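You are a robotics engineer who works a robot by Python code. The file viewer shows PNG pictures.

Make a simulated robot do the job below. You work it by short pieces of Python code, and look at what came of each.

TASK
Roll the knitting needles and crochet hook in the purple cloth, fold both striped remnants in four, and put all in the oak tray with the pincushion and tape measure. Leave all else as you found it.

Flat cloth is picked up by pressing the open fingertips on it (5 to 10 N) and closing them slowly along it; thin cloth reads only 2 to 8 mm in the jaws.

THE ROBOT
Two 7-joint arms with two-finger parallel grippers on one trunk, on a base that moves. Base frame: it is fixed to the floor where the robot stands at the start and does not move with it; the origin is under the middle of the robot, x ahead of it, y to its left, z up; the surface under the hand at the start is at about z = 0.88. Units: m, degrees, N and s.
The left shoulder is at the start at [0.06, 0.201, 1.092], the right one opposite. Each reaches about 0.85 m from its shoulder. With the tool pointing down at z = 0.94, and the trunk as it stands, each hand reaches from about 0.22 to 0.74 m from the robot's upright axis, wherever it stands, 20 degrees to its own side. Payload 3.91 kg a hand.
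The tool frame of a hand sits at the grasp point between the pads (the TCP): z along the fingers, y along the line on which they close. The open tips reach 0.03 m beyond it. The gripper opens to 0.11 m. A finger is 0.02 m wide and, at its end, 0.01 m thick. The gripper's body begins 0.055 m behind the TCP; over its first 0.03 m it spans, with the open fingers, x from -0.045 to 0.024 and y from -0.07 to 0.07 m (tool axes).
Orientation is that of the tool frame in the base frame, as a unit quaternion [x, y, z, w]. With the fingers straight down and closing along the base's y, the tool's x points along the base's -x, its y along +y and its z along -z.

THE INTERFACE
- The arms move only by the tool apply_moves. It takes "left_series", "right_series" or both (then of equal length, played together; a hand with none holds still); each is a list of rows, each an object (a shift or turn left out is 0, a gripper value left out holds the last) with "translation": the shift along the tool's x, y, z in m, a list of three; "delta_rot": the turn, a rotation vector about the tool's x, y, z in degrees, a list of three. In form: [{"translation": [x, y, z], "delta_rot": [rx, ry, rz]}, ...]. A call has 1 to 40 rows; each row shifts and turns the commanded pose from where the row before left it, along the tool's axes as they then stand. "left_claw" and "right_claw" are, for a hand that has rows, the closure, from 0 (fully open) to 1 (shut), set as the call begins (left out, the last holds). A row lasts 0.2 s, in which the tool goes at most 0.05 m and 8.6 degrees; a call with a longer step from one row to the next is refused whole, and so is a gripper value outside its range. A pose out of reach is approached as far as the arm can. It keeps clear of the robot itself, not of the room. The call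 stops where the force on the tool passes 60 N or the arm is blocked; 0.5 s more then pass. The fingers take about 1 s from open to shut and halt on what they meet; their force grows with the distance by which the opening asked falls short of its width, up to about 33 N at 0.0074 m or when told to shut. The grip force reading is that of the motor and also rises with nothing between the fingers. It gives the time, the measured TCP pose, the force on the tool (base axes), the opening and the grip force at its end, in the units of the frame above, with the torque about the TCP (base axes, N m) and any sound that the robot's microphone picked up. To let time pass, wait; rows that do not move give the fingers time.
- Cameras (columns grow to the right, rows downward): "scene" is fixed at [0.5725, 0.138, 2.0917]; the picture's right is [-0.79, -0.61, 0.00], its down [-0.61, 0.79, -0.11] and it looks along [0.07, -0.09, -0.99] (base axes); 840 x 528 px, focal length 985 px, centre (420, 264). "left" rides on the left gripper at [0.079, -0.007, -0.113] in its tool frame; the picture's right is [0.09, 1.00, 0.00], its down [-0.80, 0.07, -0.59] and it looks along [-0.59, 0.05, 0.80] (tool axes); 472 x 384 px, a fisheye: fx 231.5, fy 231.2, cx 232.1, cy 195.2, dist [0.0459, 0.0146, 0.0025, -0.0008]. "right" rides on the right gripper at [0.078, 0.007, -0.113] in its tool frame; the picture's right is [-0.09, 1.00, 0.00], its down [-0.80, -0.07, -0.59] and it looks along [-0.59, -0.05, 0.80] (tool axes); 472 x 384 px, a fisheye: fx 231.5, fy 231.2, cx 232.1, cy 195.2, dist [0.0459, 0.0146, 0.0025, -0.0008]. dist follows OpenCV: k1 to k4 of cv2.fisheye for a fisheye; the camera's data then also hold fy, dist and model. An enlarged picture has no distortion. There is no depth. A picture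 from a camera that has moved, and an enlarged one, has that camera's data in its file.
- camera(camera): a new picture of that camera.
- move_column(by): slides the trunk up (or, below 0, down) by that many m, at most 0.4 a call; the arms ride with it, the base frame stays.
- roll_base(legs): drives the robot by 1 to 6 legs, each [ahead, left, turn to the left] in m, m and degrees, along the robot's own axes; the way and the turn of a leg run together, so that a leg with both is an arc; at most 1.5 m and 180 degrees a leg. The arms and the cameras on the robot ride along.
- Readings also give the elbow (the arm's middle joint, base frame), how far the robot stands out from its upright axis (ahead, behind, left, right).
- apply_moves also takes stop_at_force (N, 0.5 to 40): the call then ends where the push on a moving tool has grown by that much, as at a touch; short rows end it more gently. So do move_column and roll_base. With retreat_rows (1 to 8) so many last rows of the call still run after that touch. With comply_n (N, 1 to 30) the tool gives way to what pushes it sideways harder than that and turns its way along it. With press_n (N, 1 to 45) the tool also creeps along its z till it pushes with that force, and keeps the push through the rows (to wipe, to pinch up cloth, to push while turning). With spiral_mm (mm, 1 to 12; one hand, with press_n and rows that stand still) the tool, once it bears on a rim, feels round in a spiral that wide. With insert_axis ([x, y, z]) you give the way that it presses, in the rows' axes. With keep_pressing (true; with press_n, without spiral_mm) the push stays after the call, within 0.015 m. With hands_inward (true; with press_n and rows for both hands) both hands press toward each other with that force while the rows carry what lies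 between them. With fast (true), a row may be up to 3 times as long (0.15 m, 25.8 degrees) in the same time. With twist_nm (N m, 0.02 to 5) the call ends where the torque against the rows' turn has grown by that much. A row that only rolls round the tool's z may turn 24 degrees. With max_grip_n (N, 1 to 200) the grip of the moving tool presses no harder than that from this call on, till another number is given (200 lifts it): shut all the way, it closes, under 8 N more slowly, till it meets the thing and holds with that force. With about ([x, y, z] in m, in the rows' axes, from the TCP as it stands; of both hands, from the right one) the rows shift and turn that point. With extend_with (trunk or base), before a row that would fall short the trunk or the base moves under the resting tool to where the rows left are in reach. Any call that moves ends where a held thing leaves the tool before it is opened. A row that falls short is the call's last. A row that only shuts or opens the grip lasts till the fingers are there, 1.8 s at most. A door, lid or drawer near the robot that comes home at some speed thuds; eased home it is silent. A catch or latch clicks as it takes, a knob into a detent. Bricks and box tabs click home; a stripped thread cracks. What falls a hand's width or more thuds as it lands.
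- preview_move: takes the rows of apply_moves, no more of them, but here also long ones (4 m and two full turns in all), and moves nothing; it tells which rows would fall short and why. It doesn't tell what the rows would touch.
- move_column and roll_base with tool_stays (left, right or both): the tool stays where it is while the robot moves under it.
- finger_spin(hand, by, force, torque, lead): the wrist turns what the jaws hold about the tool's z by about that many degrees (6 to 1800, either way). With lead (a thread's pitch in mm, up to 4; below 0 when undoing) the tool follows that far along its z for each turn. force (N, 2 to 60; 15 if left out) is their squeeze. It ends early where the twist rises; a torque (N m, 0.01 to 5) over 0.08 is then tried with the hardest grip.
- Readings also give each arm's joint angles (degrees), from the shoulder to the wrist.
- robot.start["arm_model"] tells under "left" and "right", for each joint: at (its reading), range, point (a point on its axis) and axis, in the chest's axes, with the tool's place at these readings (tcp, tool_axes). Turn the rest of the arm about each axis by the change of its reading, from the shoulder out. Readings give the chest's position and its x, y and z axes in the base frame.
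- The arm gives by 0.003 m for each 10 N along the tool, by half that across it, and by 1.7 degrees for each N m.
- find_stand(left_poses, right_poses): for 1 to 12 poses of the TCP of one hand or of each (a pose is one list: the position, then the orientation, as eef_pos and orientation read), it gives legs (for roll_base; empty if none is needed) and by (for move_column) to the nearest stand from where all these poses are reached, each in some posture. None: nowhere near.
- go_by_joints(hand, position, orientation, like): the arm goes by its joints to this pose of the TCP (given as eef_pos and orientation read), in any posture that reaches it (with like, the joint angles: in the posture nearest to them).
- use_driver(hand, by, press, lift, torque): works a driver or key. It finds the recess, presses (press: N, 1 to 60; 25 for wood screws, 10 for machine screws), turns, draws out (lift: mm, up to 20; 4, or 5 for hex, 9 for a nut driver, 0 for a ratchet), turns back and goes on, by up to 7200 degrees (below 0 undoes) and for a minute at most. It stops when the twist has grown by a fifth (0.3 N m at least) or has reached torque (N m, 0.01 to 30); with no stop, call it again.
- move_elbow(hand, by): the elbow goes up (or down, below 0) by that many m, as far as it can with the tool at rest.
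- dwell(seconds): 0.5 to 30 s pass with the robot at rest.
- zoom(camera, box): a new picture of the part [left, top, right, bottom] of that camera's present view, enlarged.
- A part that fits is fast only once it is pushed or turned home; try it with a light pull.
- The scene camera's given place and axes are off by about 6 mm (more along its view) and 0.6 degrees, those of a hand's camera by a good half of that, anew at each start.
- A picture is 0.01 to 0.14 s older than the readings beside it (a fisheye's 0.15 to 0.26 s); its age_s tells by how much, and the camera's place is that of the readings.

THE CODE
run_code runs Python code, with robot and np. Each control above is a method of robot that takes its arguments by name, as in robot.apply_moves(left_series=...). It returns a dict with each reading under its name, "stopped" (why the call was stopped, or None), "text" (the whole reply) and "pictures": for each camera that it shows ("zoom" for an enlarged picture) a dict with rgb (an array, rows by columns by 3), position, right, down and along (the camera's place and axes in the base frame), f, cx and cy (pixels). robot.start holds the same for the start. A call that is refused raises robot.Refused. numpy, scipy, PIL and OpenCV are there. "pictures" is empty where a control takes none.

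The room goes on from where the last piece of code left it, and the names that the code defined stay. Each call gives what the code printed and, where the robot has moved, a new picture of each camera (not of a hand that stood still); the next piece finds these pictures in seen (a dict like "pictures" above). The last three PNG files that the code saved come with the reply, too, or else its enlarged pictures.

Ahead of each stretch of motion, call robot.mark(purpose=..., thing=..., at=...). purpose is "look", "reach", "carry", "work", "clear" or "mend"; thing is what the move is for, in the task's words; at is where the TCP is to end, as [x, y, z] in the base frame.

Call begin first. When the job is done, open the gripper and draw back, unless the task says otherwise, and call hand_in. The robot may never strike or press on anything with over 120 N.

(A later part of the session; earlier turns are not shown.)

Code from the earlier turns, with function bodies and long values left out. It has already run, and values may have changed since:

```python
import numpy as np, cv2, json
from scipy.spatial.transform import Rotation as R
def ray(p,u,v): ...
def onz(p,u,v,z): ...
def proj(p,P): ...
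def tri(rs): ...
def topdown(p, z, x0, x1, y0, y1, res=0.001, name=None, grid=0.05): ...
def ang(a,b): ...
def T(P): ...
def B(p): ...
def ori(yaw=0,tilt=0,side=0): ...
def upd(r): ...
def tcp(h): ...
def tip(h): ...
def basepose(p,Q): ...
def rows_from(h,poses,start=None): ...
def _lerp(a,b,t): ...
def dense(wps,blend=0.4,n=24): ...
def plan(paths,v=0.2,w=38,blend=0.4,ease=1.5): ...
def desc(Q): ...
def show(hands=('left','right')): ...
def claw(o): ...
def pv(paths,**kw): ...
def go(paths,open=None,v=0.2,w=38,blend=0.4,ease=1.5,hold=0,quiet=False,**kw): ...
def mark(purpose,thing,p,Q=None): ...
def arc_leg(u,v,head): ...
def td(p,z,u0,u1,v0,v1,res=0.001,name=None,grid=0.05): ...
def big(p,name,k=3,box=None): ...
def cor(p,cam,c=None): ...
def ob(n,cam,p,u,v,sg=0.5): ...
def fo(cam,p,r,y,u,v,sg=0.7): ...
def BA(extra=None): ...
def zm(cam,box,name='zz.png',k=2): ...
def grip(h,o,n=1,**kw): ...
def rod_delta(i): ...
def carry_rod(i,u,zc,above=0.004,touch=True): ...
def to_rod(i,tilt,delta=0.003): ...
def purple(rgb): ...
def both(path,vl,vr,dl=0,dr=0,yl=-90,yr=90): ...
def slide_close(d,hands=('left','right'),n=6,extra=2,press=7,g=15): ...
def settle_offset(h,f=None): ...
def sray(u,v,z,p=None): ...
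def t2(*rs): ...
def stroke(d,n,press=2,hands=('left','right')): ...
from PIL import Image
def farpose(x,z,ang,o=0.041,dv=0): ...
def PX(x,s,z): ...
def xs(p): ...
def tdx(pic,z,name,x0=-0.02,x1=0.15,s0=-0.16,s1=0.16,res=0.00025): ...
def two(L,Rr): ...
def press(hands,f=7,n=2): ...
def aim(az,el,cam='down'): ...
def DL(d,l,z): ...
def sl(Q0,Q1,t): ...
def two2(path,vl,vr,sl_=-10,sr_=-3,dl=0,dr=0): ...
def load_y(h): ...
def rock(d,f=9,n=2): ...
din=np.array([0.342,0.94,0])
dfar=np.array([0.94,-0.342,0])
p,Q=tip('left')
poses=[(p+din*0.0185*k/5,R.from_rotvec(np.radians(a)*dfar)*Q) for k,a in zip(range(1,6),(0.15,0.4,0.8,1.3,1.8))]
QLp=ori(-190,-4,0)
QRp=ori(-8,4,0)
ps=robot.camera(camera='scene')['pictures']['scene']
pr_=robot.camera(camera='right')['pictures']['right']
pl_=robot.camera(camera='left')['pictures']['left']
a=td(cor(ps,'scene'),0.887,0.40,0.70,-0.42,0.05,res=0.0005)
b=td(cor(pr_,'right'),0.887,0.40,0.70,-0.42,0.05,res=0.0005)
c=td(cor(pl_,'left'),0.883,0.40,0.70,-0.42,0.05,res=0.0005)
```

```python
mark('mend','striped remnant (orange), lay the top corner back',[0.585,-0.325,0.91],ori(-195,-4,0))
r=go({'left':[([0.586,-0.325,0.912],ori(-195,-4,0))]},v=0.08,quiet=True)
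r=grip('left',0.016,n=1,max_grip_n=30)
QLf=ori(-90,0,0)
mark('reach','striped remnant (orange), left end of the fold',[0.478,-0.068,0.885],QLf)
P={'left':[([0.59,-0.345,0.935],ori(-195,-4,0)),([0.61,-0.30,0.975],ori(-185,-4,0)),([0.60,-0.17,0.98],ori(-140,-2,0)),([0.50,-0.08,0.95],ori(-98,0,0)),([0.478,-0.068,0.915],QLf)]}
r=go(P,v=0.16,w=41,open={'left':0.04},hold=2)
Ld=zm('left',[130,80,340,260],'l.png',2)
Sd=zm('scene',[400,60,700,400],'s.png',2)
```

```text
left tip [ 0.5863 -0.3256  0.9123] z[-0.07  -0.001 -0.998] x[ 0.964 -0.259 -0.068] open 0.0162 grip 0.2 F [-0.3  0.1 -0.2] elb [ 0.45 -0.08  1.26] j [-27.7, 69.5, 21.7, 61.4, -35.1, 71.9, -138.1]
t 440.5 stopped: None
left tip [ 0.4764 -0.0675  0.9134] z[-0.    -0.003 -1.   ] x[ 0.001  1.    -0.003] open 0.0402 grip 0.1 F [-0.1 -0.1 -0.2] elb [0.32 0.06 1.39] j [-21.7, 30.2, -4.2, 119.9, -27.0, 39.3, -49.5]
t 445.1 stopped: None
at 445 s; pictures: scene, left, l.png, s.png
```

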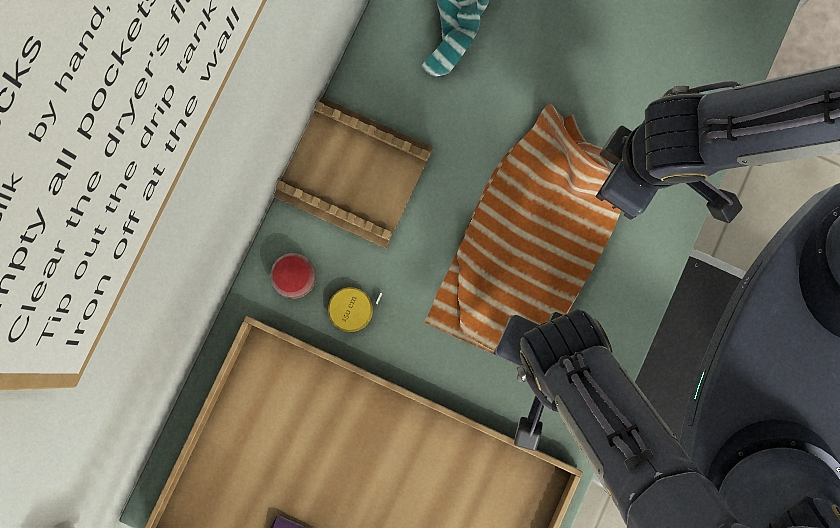

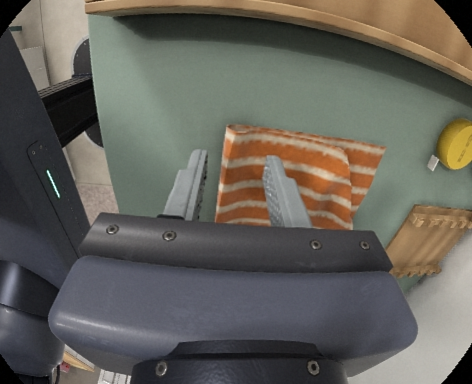

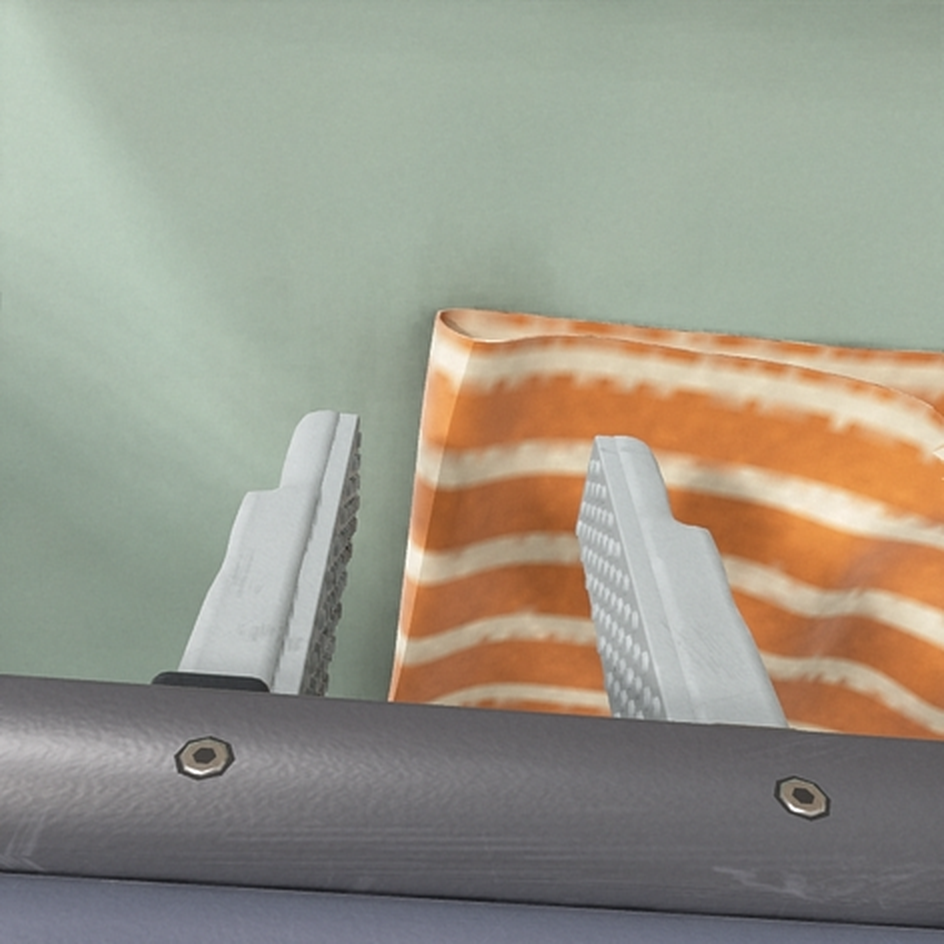

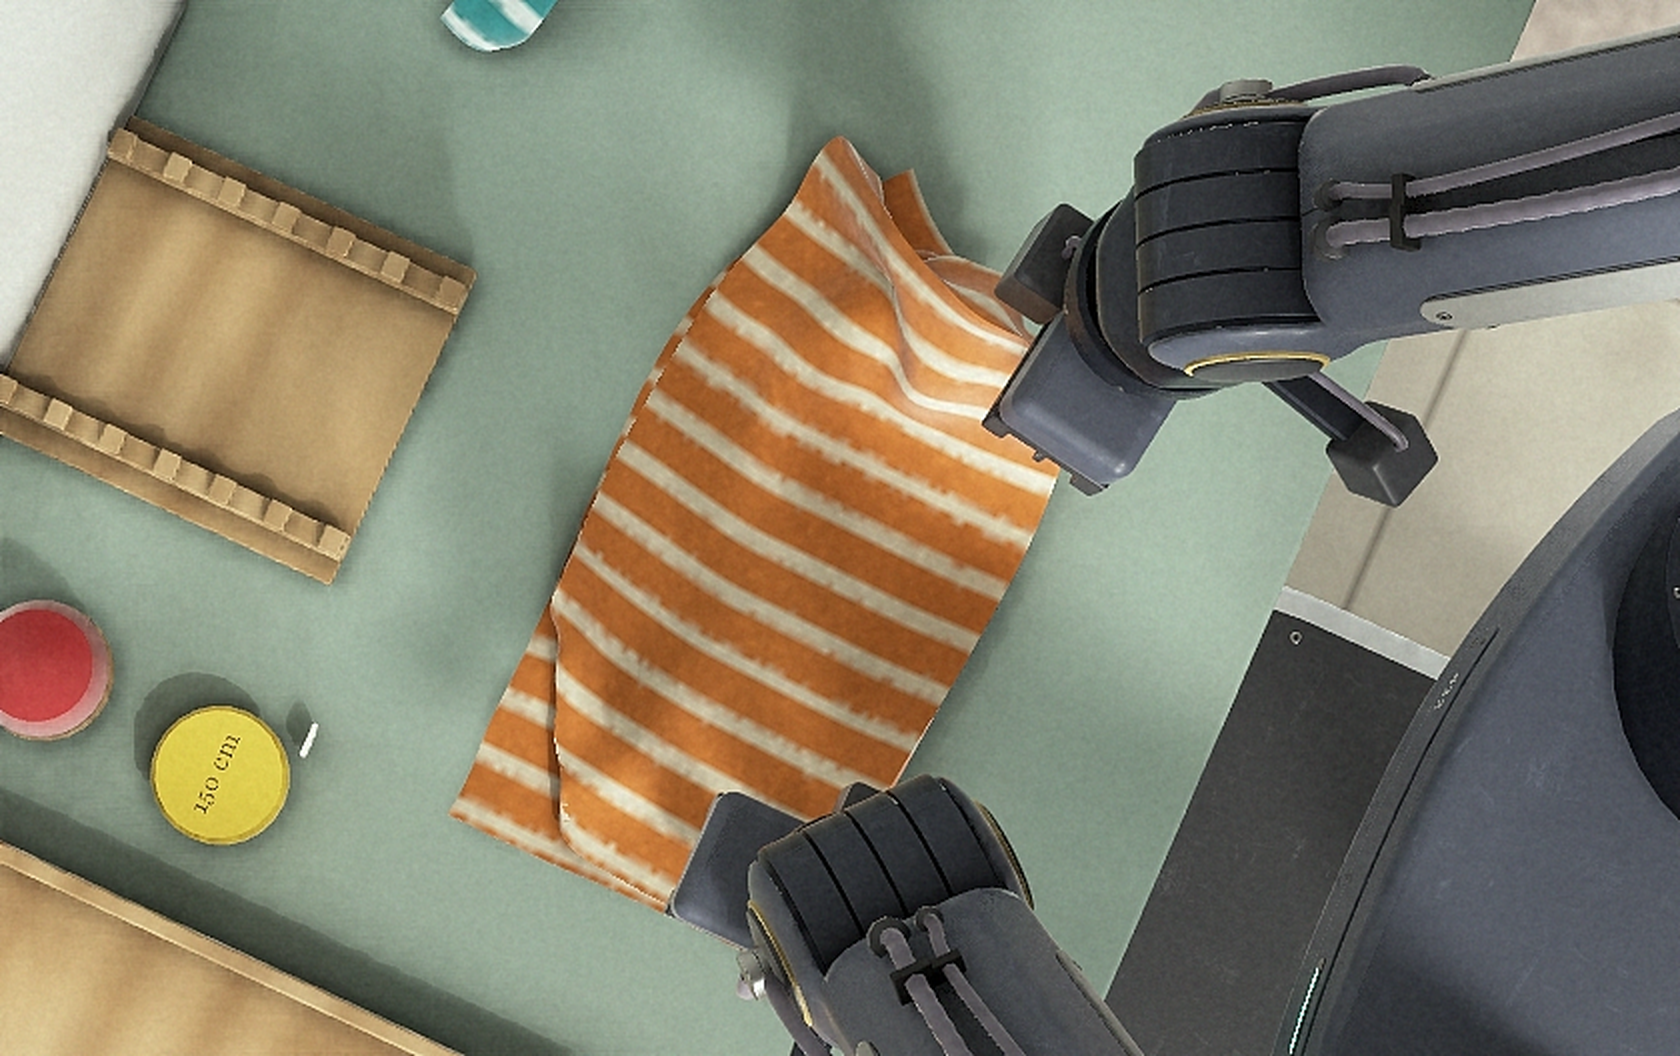

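```python
Lk=cor(Ld,'left');print(T(onz(Lk,438/2,315/2,0.887)),T(onz(Lk,392/2,690/2,0.889)))
QRp=ori(-3,2,-0.2)
r=go({'left':[([0.478,-0.068,0.895],QLf),([0.478,-0.068,0.8815],QLf)],'right':[([0.481,-0.308,0.905],QRp),([0.482,-0.313,0.8825],QRp)]},v=0.07,quiet=True)
r=press(['left','right'],f=6)
a={'left_series':[dict(translation=[0,0,0])]*6,'left_claw':1.0,'right_claw':claw(0.046)}
p,Q=tip('right');a['right_series']=rows_from('right',[(p+np.array([-0.001,-0.021,0])*k/4,Q) for k in range(1,5)])+[dict(translation=[0,0,0])]*2
r=upd(robot.apply_moves(**a,press_n=6,max_grip_n=25));show()
Ld=zm('left',[170,100,310,230],'l.png',2)
Rd=zm('right',[130,80,340,260],'r.png',2)
Sd=zm('scene',[400,60,700,400],'s.png',2)
```

```text
[ 0.4691 -0.0489  0.887 ] [ 0.4653 -0.1458  0.889 ]
left tip [ 0.4787 -0.0685  0.8815] z[ 0.005 -0.006 -1.   ] x[ 0.001  1.    -0.006] open 0.0401 grip 0.1 F [-0.7  0.9  8.4] elb [0.35 0.05 1.38] j [-21.3, 35.5, -6.0, 120.3, -29.4, 33.2, -47.7]
right tip [ 0.4823 -0.3124  0.8824] z[ 0.038  0.001 -0.999] x[-0.998  0.045 -0.038] open 0.0033 grip 20.2 F [0.  0.2 3.5] elb [ 0.33 -0.36  1.39] j [-36.0, 36.5, -27.4, 122.1, -8.9, 27.2, 23.2]
t 447.7 stopped: None
left tip [ 0.4784 -0.0682  0.8816] z[ 0.003 -0.    -1.   ] x[-0.004  1.    -0.   ] open 0.0020 grip 32.5 F [-1.2  1.2  8. ] elb [0.35 0.05 1.38] j [-21.7, 35.6, -6.2, 120.3, -29.5, 33.5, -47.2]
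right tip [ 0.4819 -0.3328  0.8821] z[ 0.036  0.001 -0.999] x[-0.998  0.045 -0.036] open 0.0462 grip 0.1 F [0.3 1.  5.4] elb [ 0.33 -0.38  1.39] j [-33.2, 34.9, -28.1, 122.9, -9.9, 26.9, 20.5]
t 449.4 stopped: None
at 450 s; pictures: scene, right, left, l.png, r.png, s.png
```

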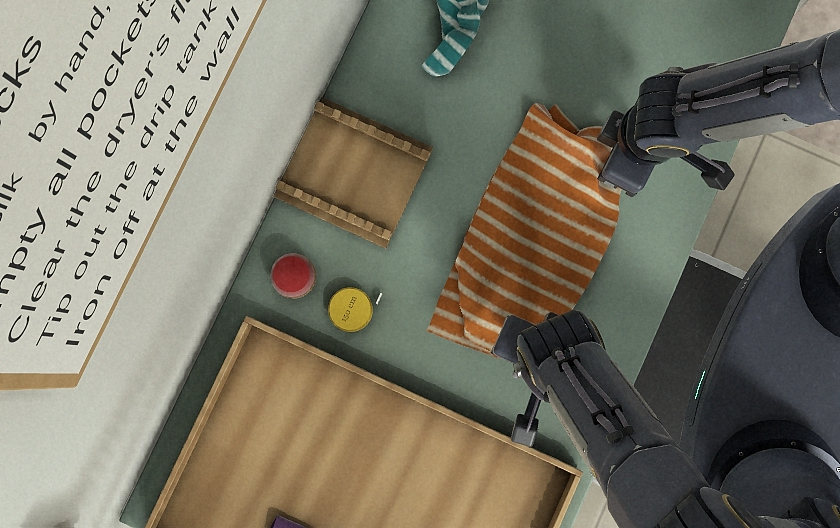

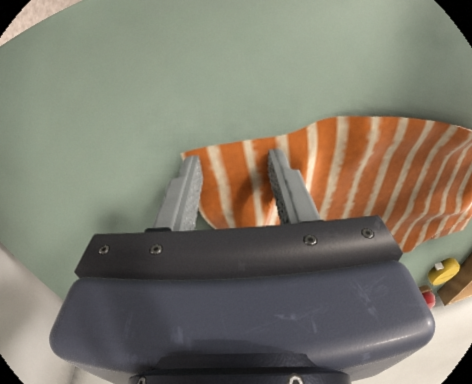

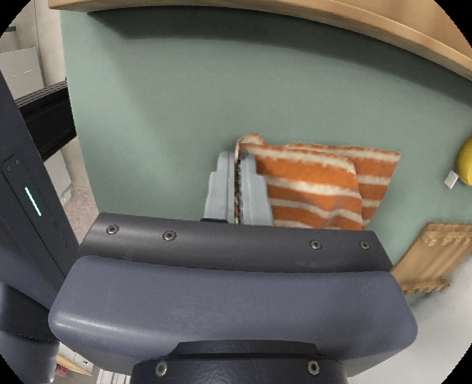

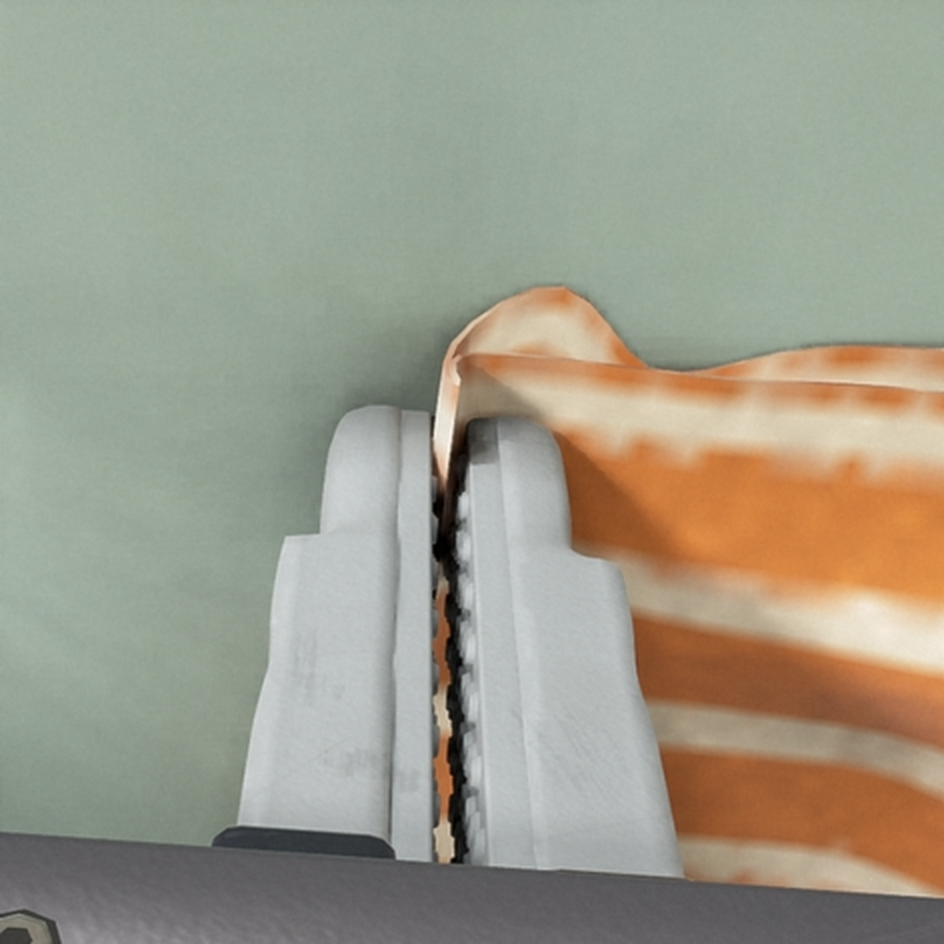

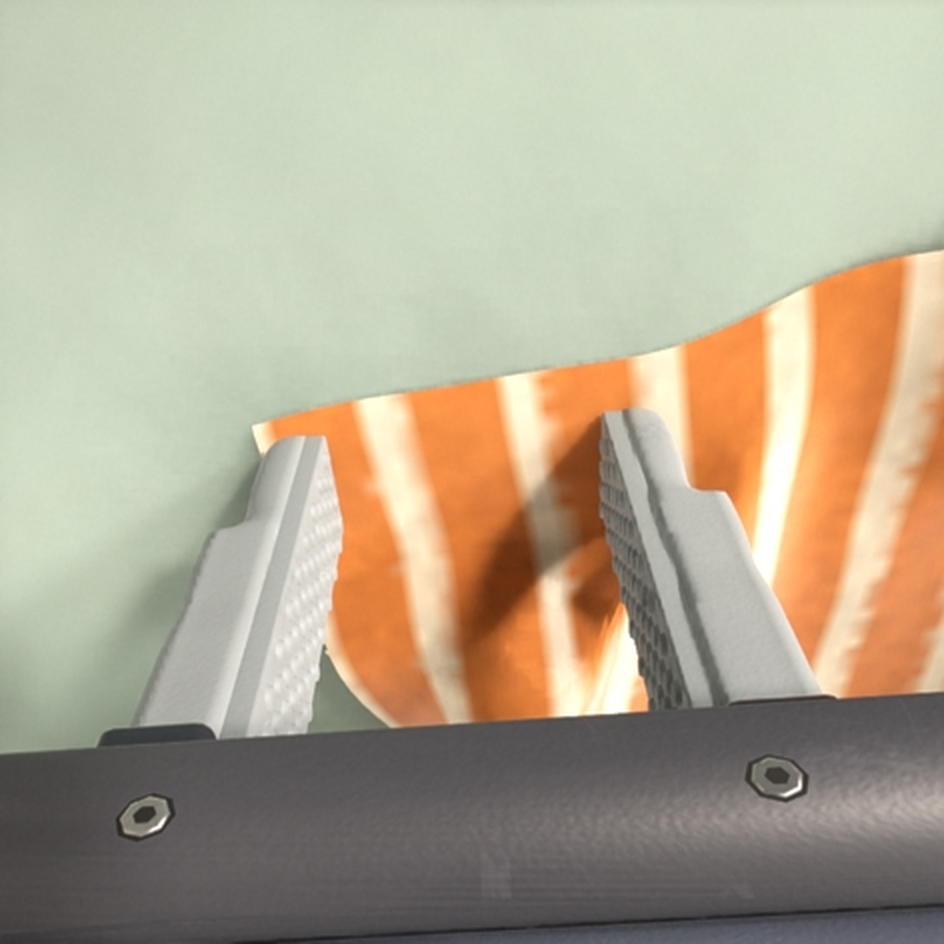

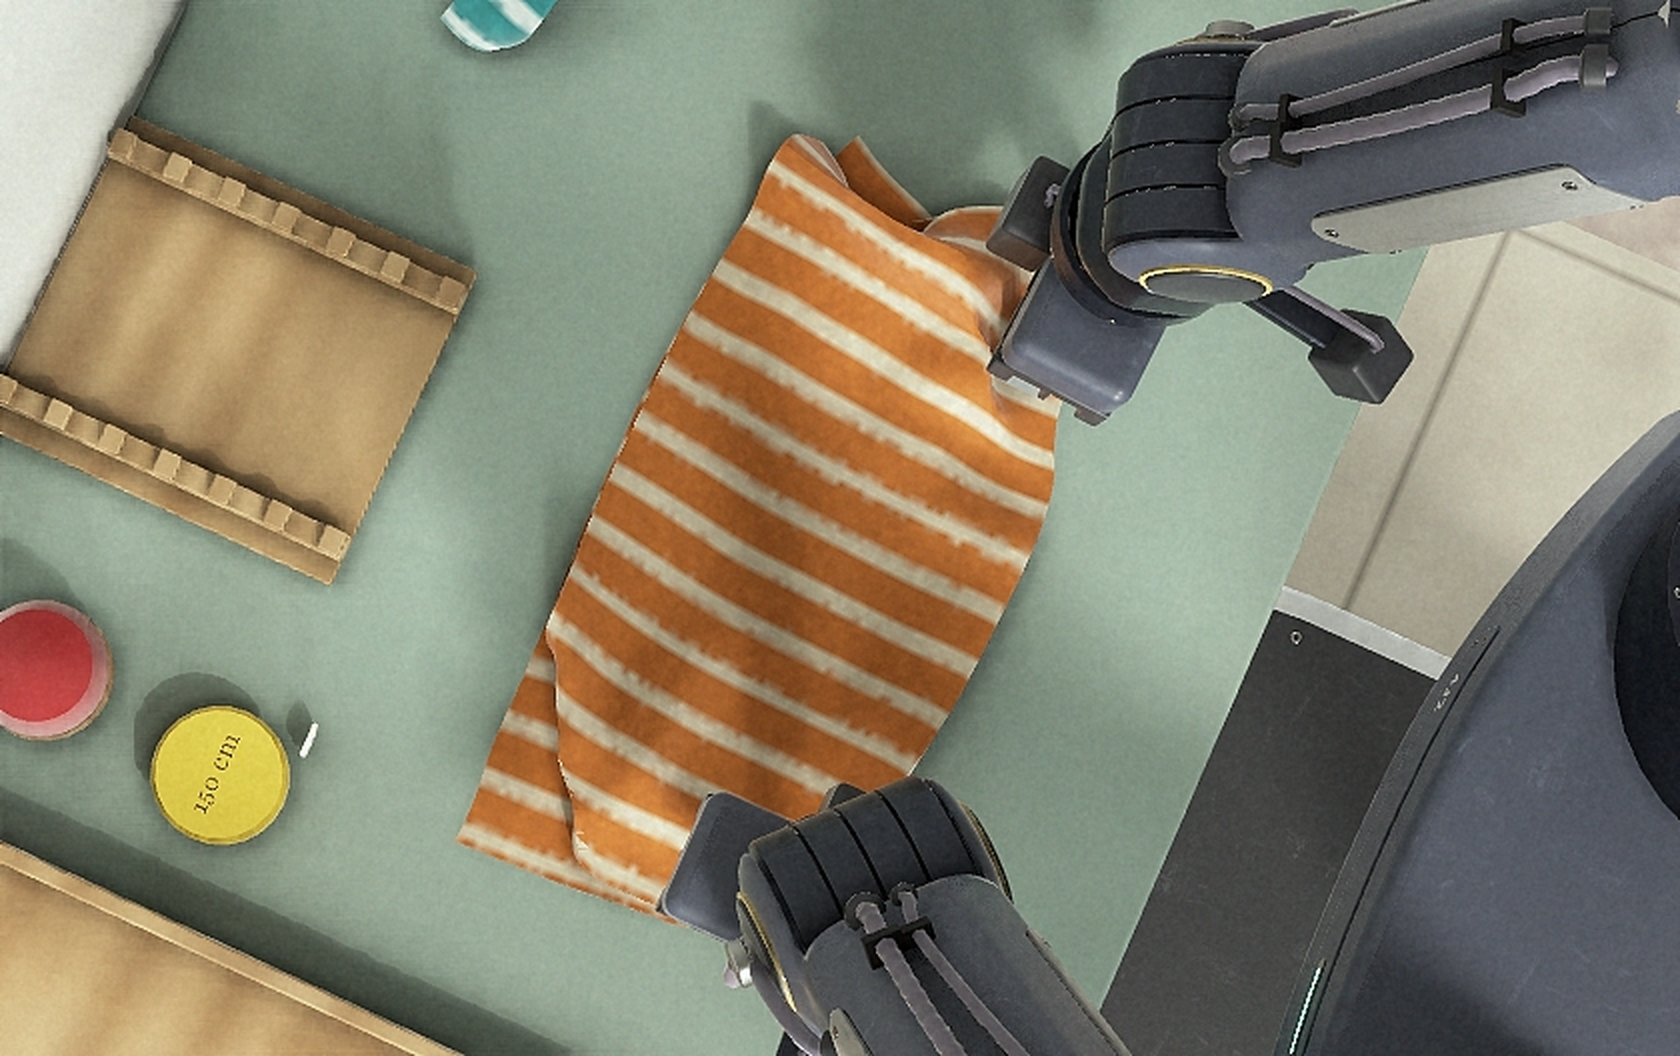

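```python
Rk=cor(Rd,'right');print(T(onz(Rk,252/2,427/2,0.884)),T(onz(Rk,520/2,373/2,0.884)))
QRf=ori(90,0,0)
mark('reach','striped remnant (orange), right end of the fold',[0.48,-0.35,0.885],QRf)
r=go({'right':[([0.482,-0.335,0.92],ori(5,2,0)),([0.478,-0.345,0.935],ori(50,0,0)),([0.478,-0.35,0.918],QRf)]},v=0.1,w=41,open={'right':0.04},hold=2)
Rd=zm('right',[130,80,340,260],'r.png',2)
```

```text
[ 0.4646 -0.3662  0.884 ] [ 0.4611 -0.3211  0.884 ]
right tip [ 0.4774 -0.351   0.9162] z[-0.002 -0.001 -1.   ] x[-0.001 -1.     0.001] open 0.0404 grip 0.0 F [0.3 0.  0.1] elb [ 0.31 -0.45  1.39] j [-14.4, 25.5, -6.5, 121.5, -27.5, 39.6, -59.2]
t 452.8 stopped: None
at 453 s; pictures: scene, right, r.png
```

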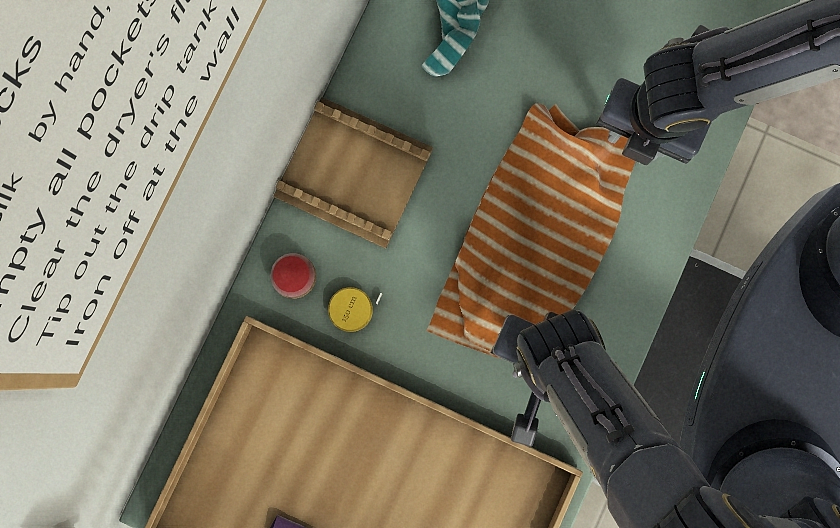

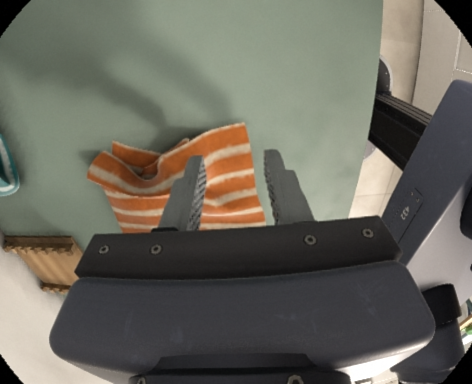

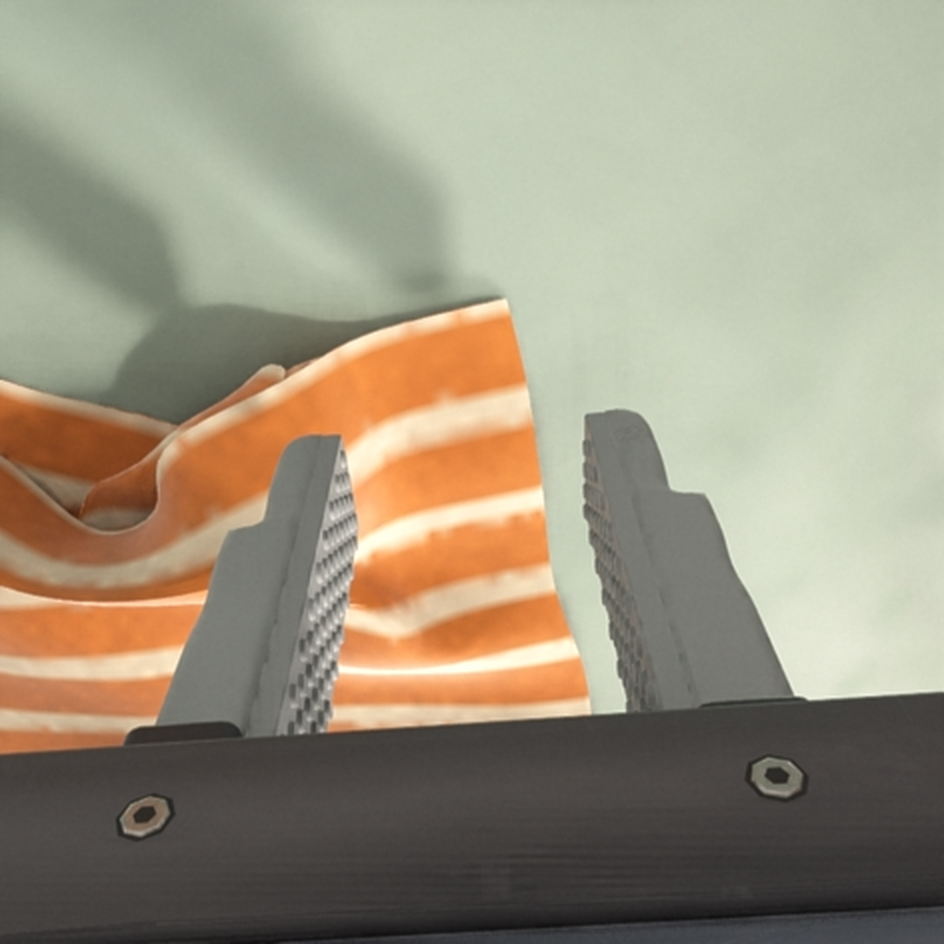

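```python
Rk=cor(Rd,'right');print(T(onz(Rk,508/2,299/2,0.886)),T(onz(Rk,530/2,400/2,0.886)))
r=go({'right':[([0.479,-0.350,0.881],ori(90,2.2,0))]},v=0.06,quiet=True)
r=press(['right'],f=8);print(load_y('right'))
r=slide_close({'right':[-0.008,0,0]},hands=('right',),n=5,extra=2,press=8,g=25)
Rd=zm('right',[170,100,310,230],'r.png',2)
```

```text
[ 0.4675 -0.3699  0.886 ] [ 0.4641 -0.3489  0.886 ]
right tip [ 0.4791 -0.3497  0.8813] z[ 0.036  0.    -0.999] x[ 0.001 -1.    -0.   ] open 0.0405 grip 0.5 F [-2.6 -0.3  8.5] elb [ 0.33 -0.44  1.38] j [-14.9, 30.8, -9.3, 123.8, -32.0, 30.0, -55.2]
t 454.7 stopped: None
(array([0.0081, 0.    , 0.0003]), 8.5)
right tip [ 0.4721 -0.3498  0.8817] z[ 0.045  0.005 -0.999] x[ 0.004 -1.    -0.005] open 0.0116 grip 22.7 F [ 1.  -0.9  8. ] elb [ 0.33 -0.44  1.38] j [-15.5, 29.8, -9.9, 125.7, -32.9, 28.6, -54.3]
t 456.5 stopped: None
at 457 s; pictures: scene, right, r.png
```

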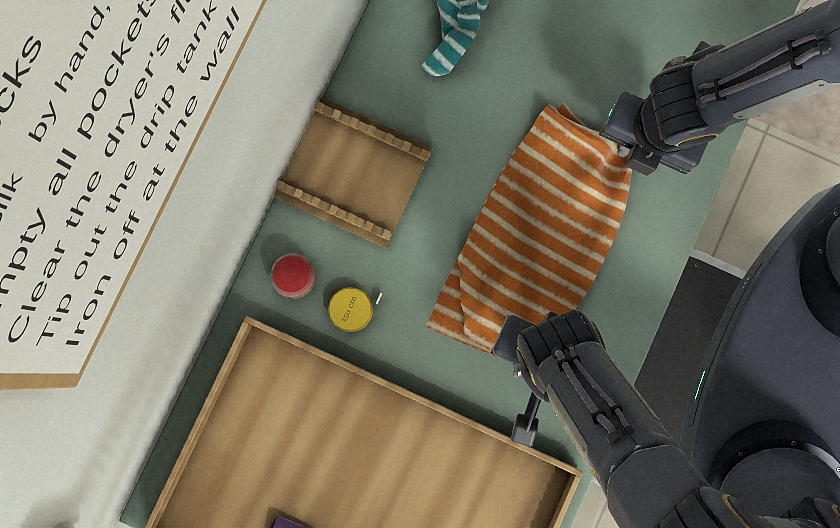

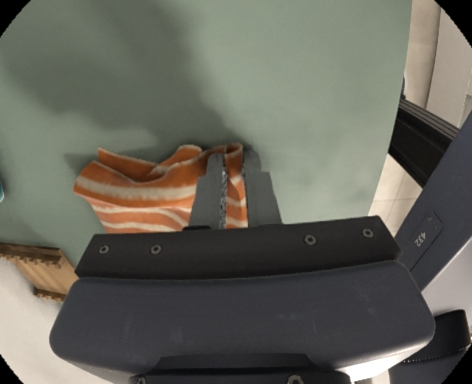

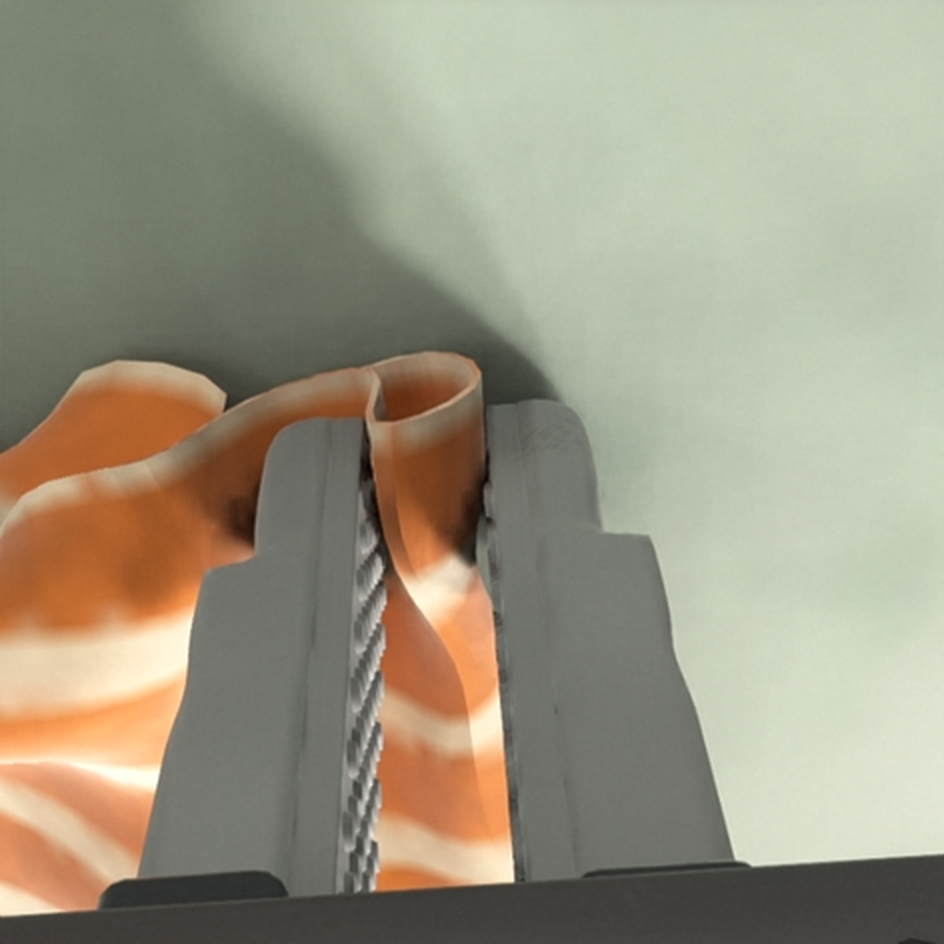

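```python
mark('carry','striped remnant (orange), by its fold',[0.52,-0.348,1.06],QRf)
r=go({'left':[([0.479,-0.068,0.905],QLf)],'right':[([0.474,-0.349,0.905],QRf)]},v=0.04,hold=1)
if r['left_opening']>0.001 and r['right_opening']>0.001:
    r=go({'left':[([0.50,-0.068,0.98],QLf),([0.52,-0.068,1.075],ori(-90,0))],'right':[([0.498,-0.349,0.98],QRf),([0.52,-0.349,1.075],ori(90,0))]},v=0.1,hold=3)
Ld=zm('left',[130,60,340,240],'l.png',2)
Rd=zm('right',[130,60,340,240],'r.png',2)
Sd=zm('scene',[430,40,730,400],'s.png',2)
```

```text
left tip [ 0.4798 -0.0685  0.9029] z[ 0.004 -0.002 -1.   ] x[-0.005  1.    -0.002] open 0.0020 grip 33.4 F [-0.3  0.1 -0.4] elb [0.33 0.06 1.38] j [-21.6, 32.2, -4.7, 119.6, -27.9, 37.6, -48.6]
right tip [ 0.4739 -0.3488  0.9024] z[-0.008 -0.003 -1.   ] x[-0.006 -1.     0.003] open 0.0022 grip 24.8 F [-0.2 -0.3  0.1] elb [ 0.32 -0.45  1.39] j [-14.5, 27.6, -6.9, 122.4, -28.7, 37.0, -57.3]
t 458.1 stopped: None
left tip [ 0.5203 -0.0678  1.0743] z[-0.008 -0.003 -1.   ] x[ 0.006  1.    -0.003] open 0.0020 grip 32.9 F [-0.3  0.2 -0.7] elb [0.27 0.09 1.41] j [-22.5, 19.4, 1.7, 98.5, -19.5, 71.9, -58.3]
right tip [ 0.5198 -0.3485  1.0751] z[ 0.003 -0.    -1.   ] x[ 0.004 -1.     0.   ] open 0.0022 grip 25.3 F [-0.2  0.  -0.1] elb [ 0.25 -0.47  1.41] j [-17.2, 14.8, -0.6, 100.7, -20.2, 71.5, -66.1]
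t 460.9 stopped: None
at 462 s; pictures: scene, right, left, l.png, r.png, s.png
```

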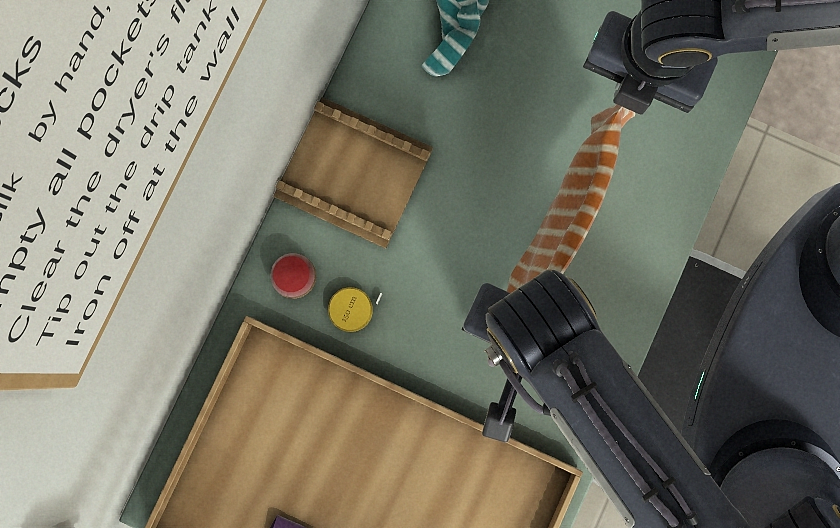

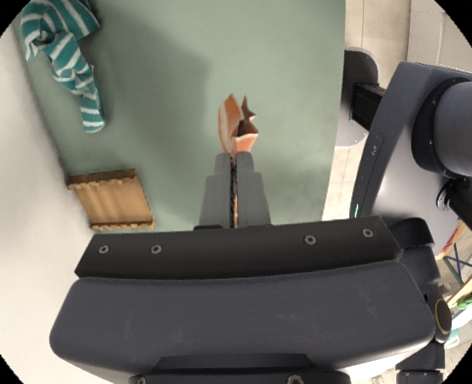

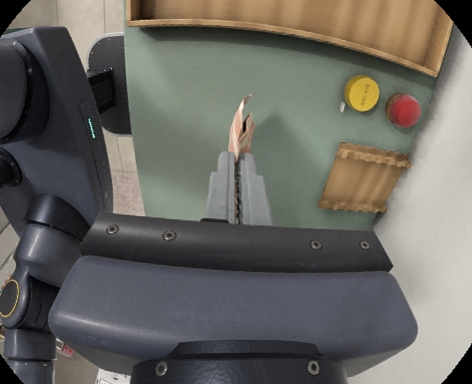

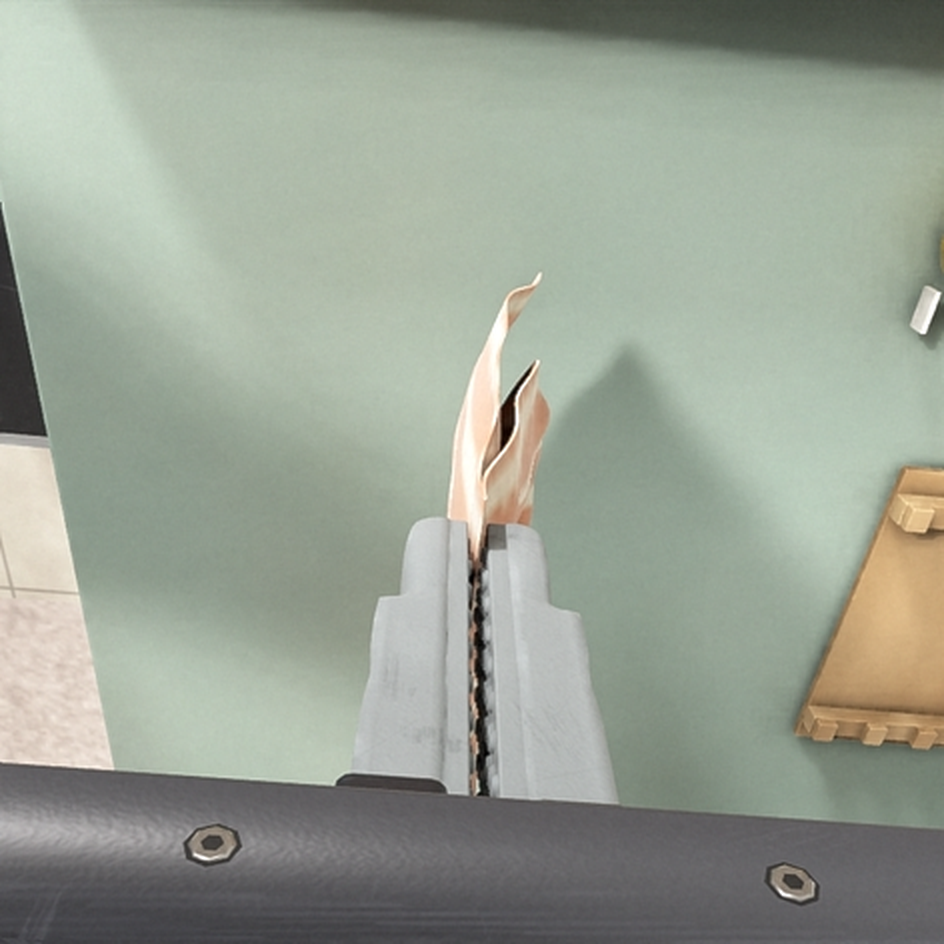

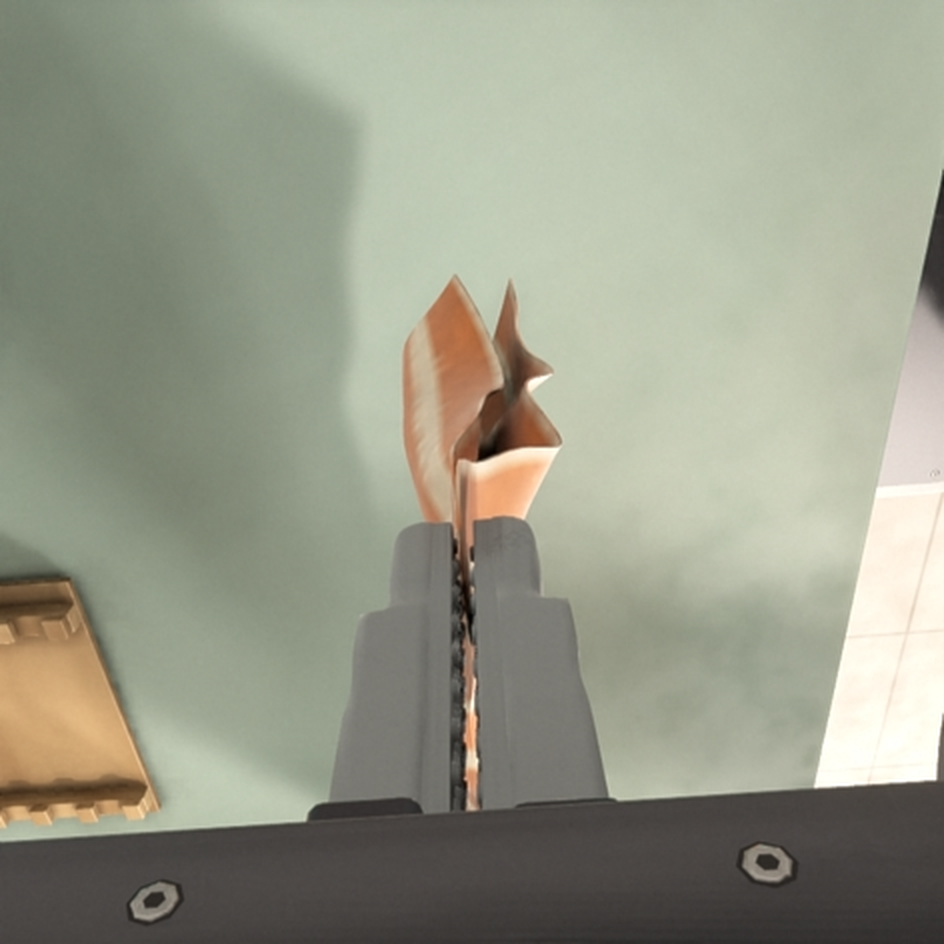

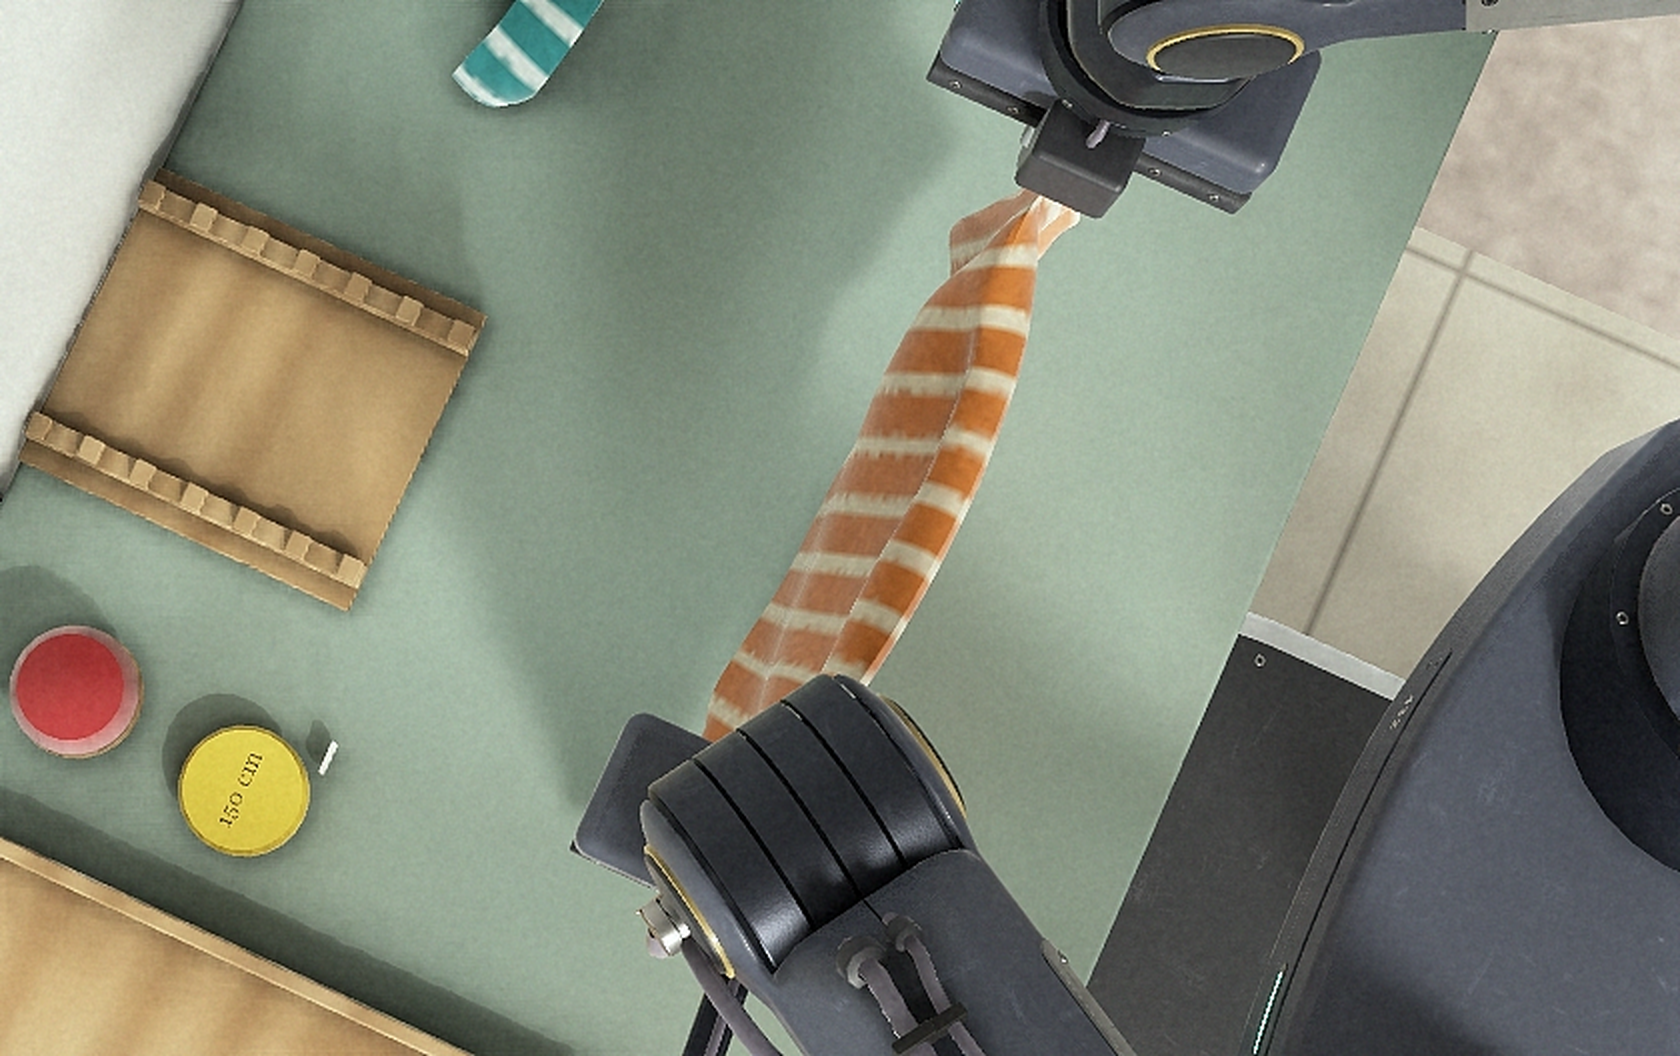

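```python
L2=zm('left',[215,85,275,160],'l.png',2)
R2=zm('right',[205,85,275,160],'r.png',2)
```

```text
at 462 s; pictures: l.png, r.png
```

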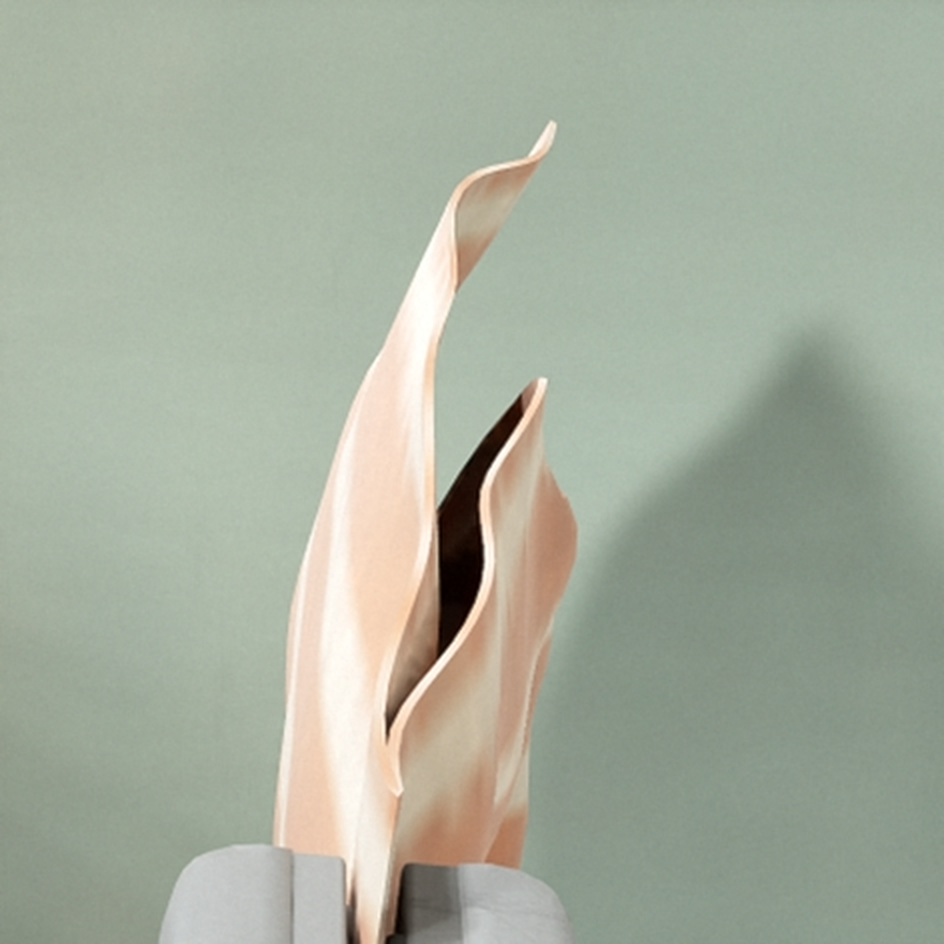

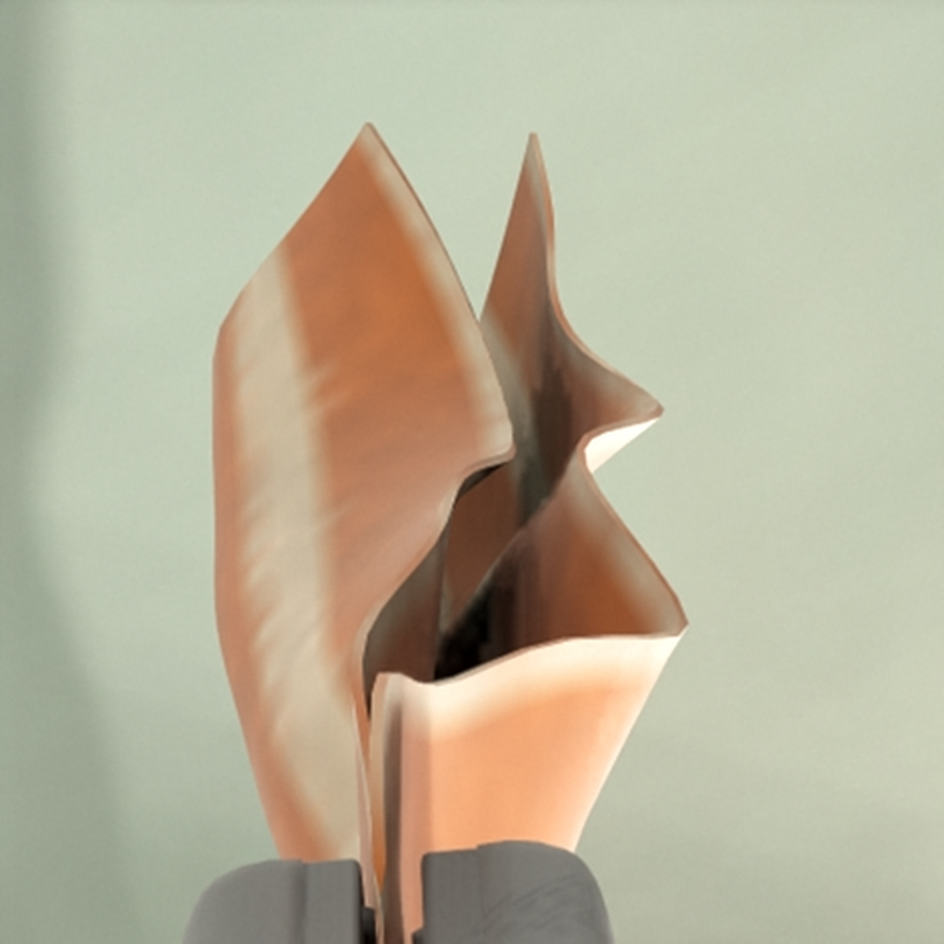

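```python
def onv(pic,px,v):
    o,d=ray(pic,px[0]/2,px[1]/2);o=T(o);d=T(d);return o+d*(v-o[1])/d[1]
Lk=cor(L2,'left');Rk=cor(R2,'right')
for v in (-0.04,-0.05,-0.06): print(v,onv(Lk,(553,122),v),onv(Lk,(543,378),v))
for v in (-0.36,-0.37,-0.38): print(v,onv(Rk,(368,123),v),onv(Rk,(533,133),v))
```

```text
-0.04 [ 0.5366 -0.04    0.9566] [ 0.5308 -0.04    1.0369]
-0.05 [ 0.5413 -0.05    0.9067] [ 0.5344 -0.05    1.0023]
-0.06 [ 0.5459 -0.06    0.8567] [ 0.5379 -0.06    0.9676]
-0.36 [ 0.5202 -0.36    0.8987] [ 0.5024 -0.36    0.9107]
-0.37 [ 0.5195 -0.37    0.9461] [ 0.5043 -0.37    0.9563]
-0.38 [ 0.5188 -0.38    0.9935] [ 0.5063 -0.38    1.0019]
at 462 s; pictures: none, as the robot has not moved
```

```python
Lp=[basepose([0.62,-0.23,1.05],ori(-180,6)),basepose([0.62,-0.07,0.89],ori(-180,6,-25)),basepose([0.355,-0.075,0.883],ori(-90,52))]
Rp=[basepose([0.34,-0.23,1.05],ori(0,0)),basepose([0.34,-0.07,0.89],ori(0,0,-25)),basepose([0.355,-0.205,0.883],ori(90,52))]
r=robot.find_stand(left_poses=Lp,right_poses=Rp);print(r['text'])
```

```text
legs: None
by: None
at 462 s; pictures: scene
```

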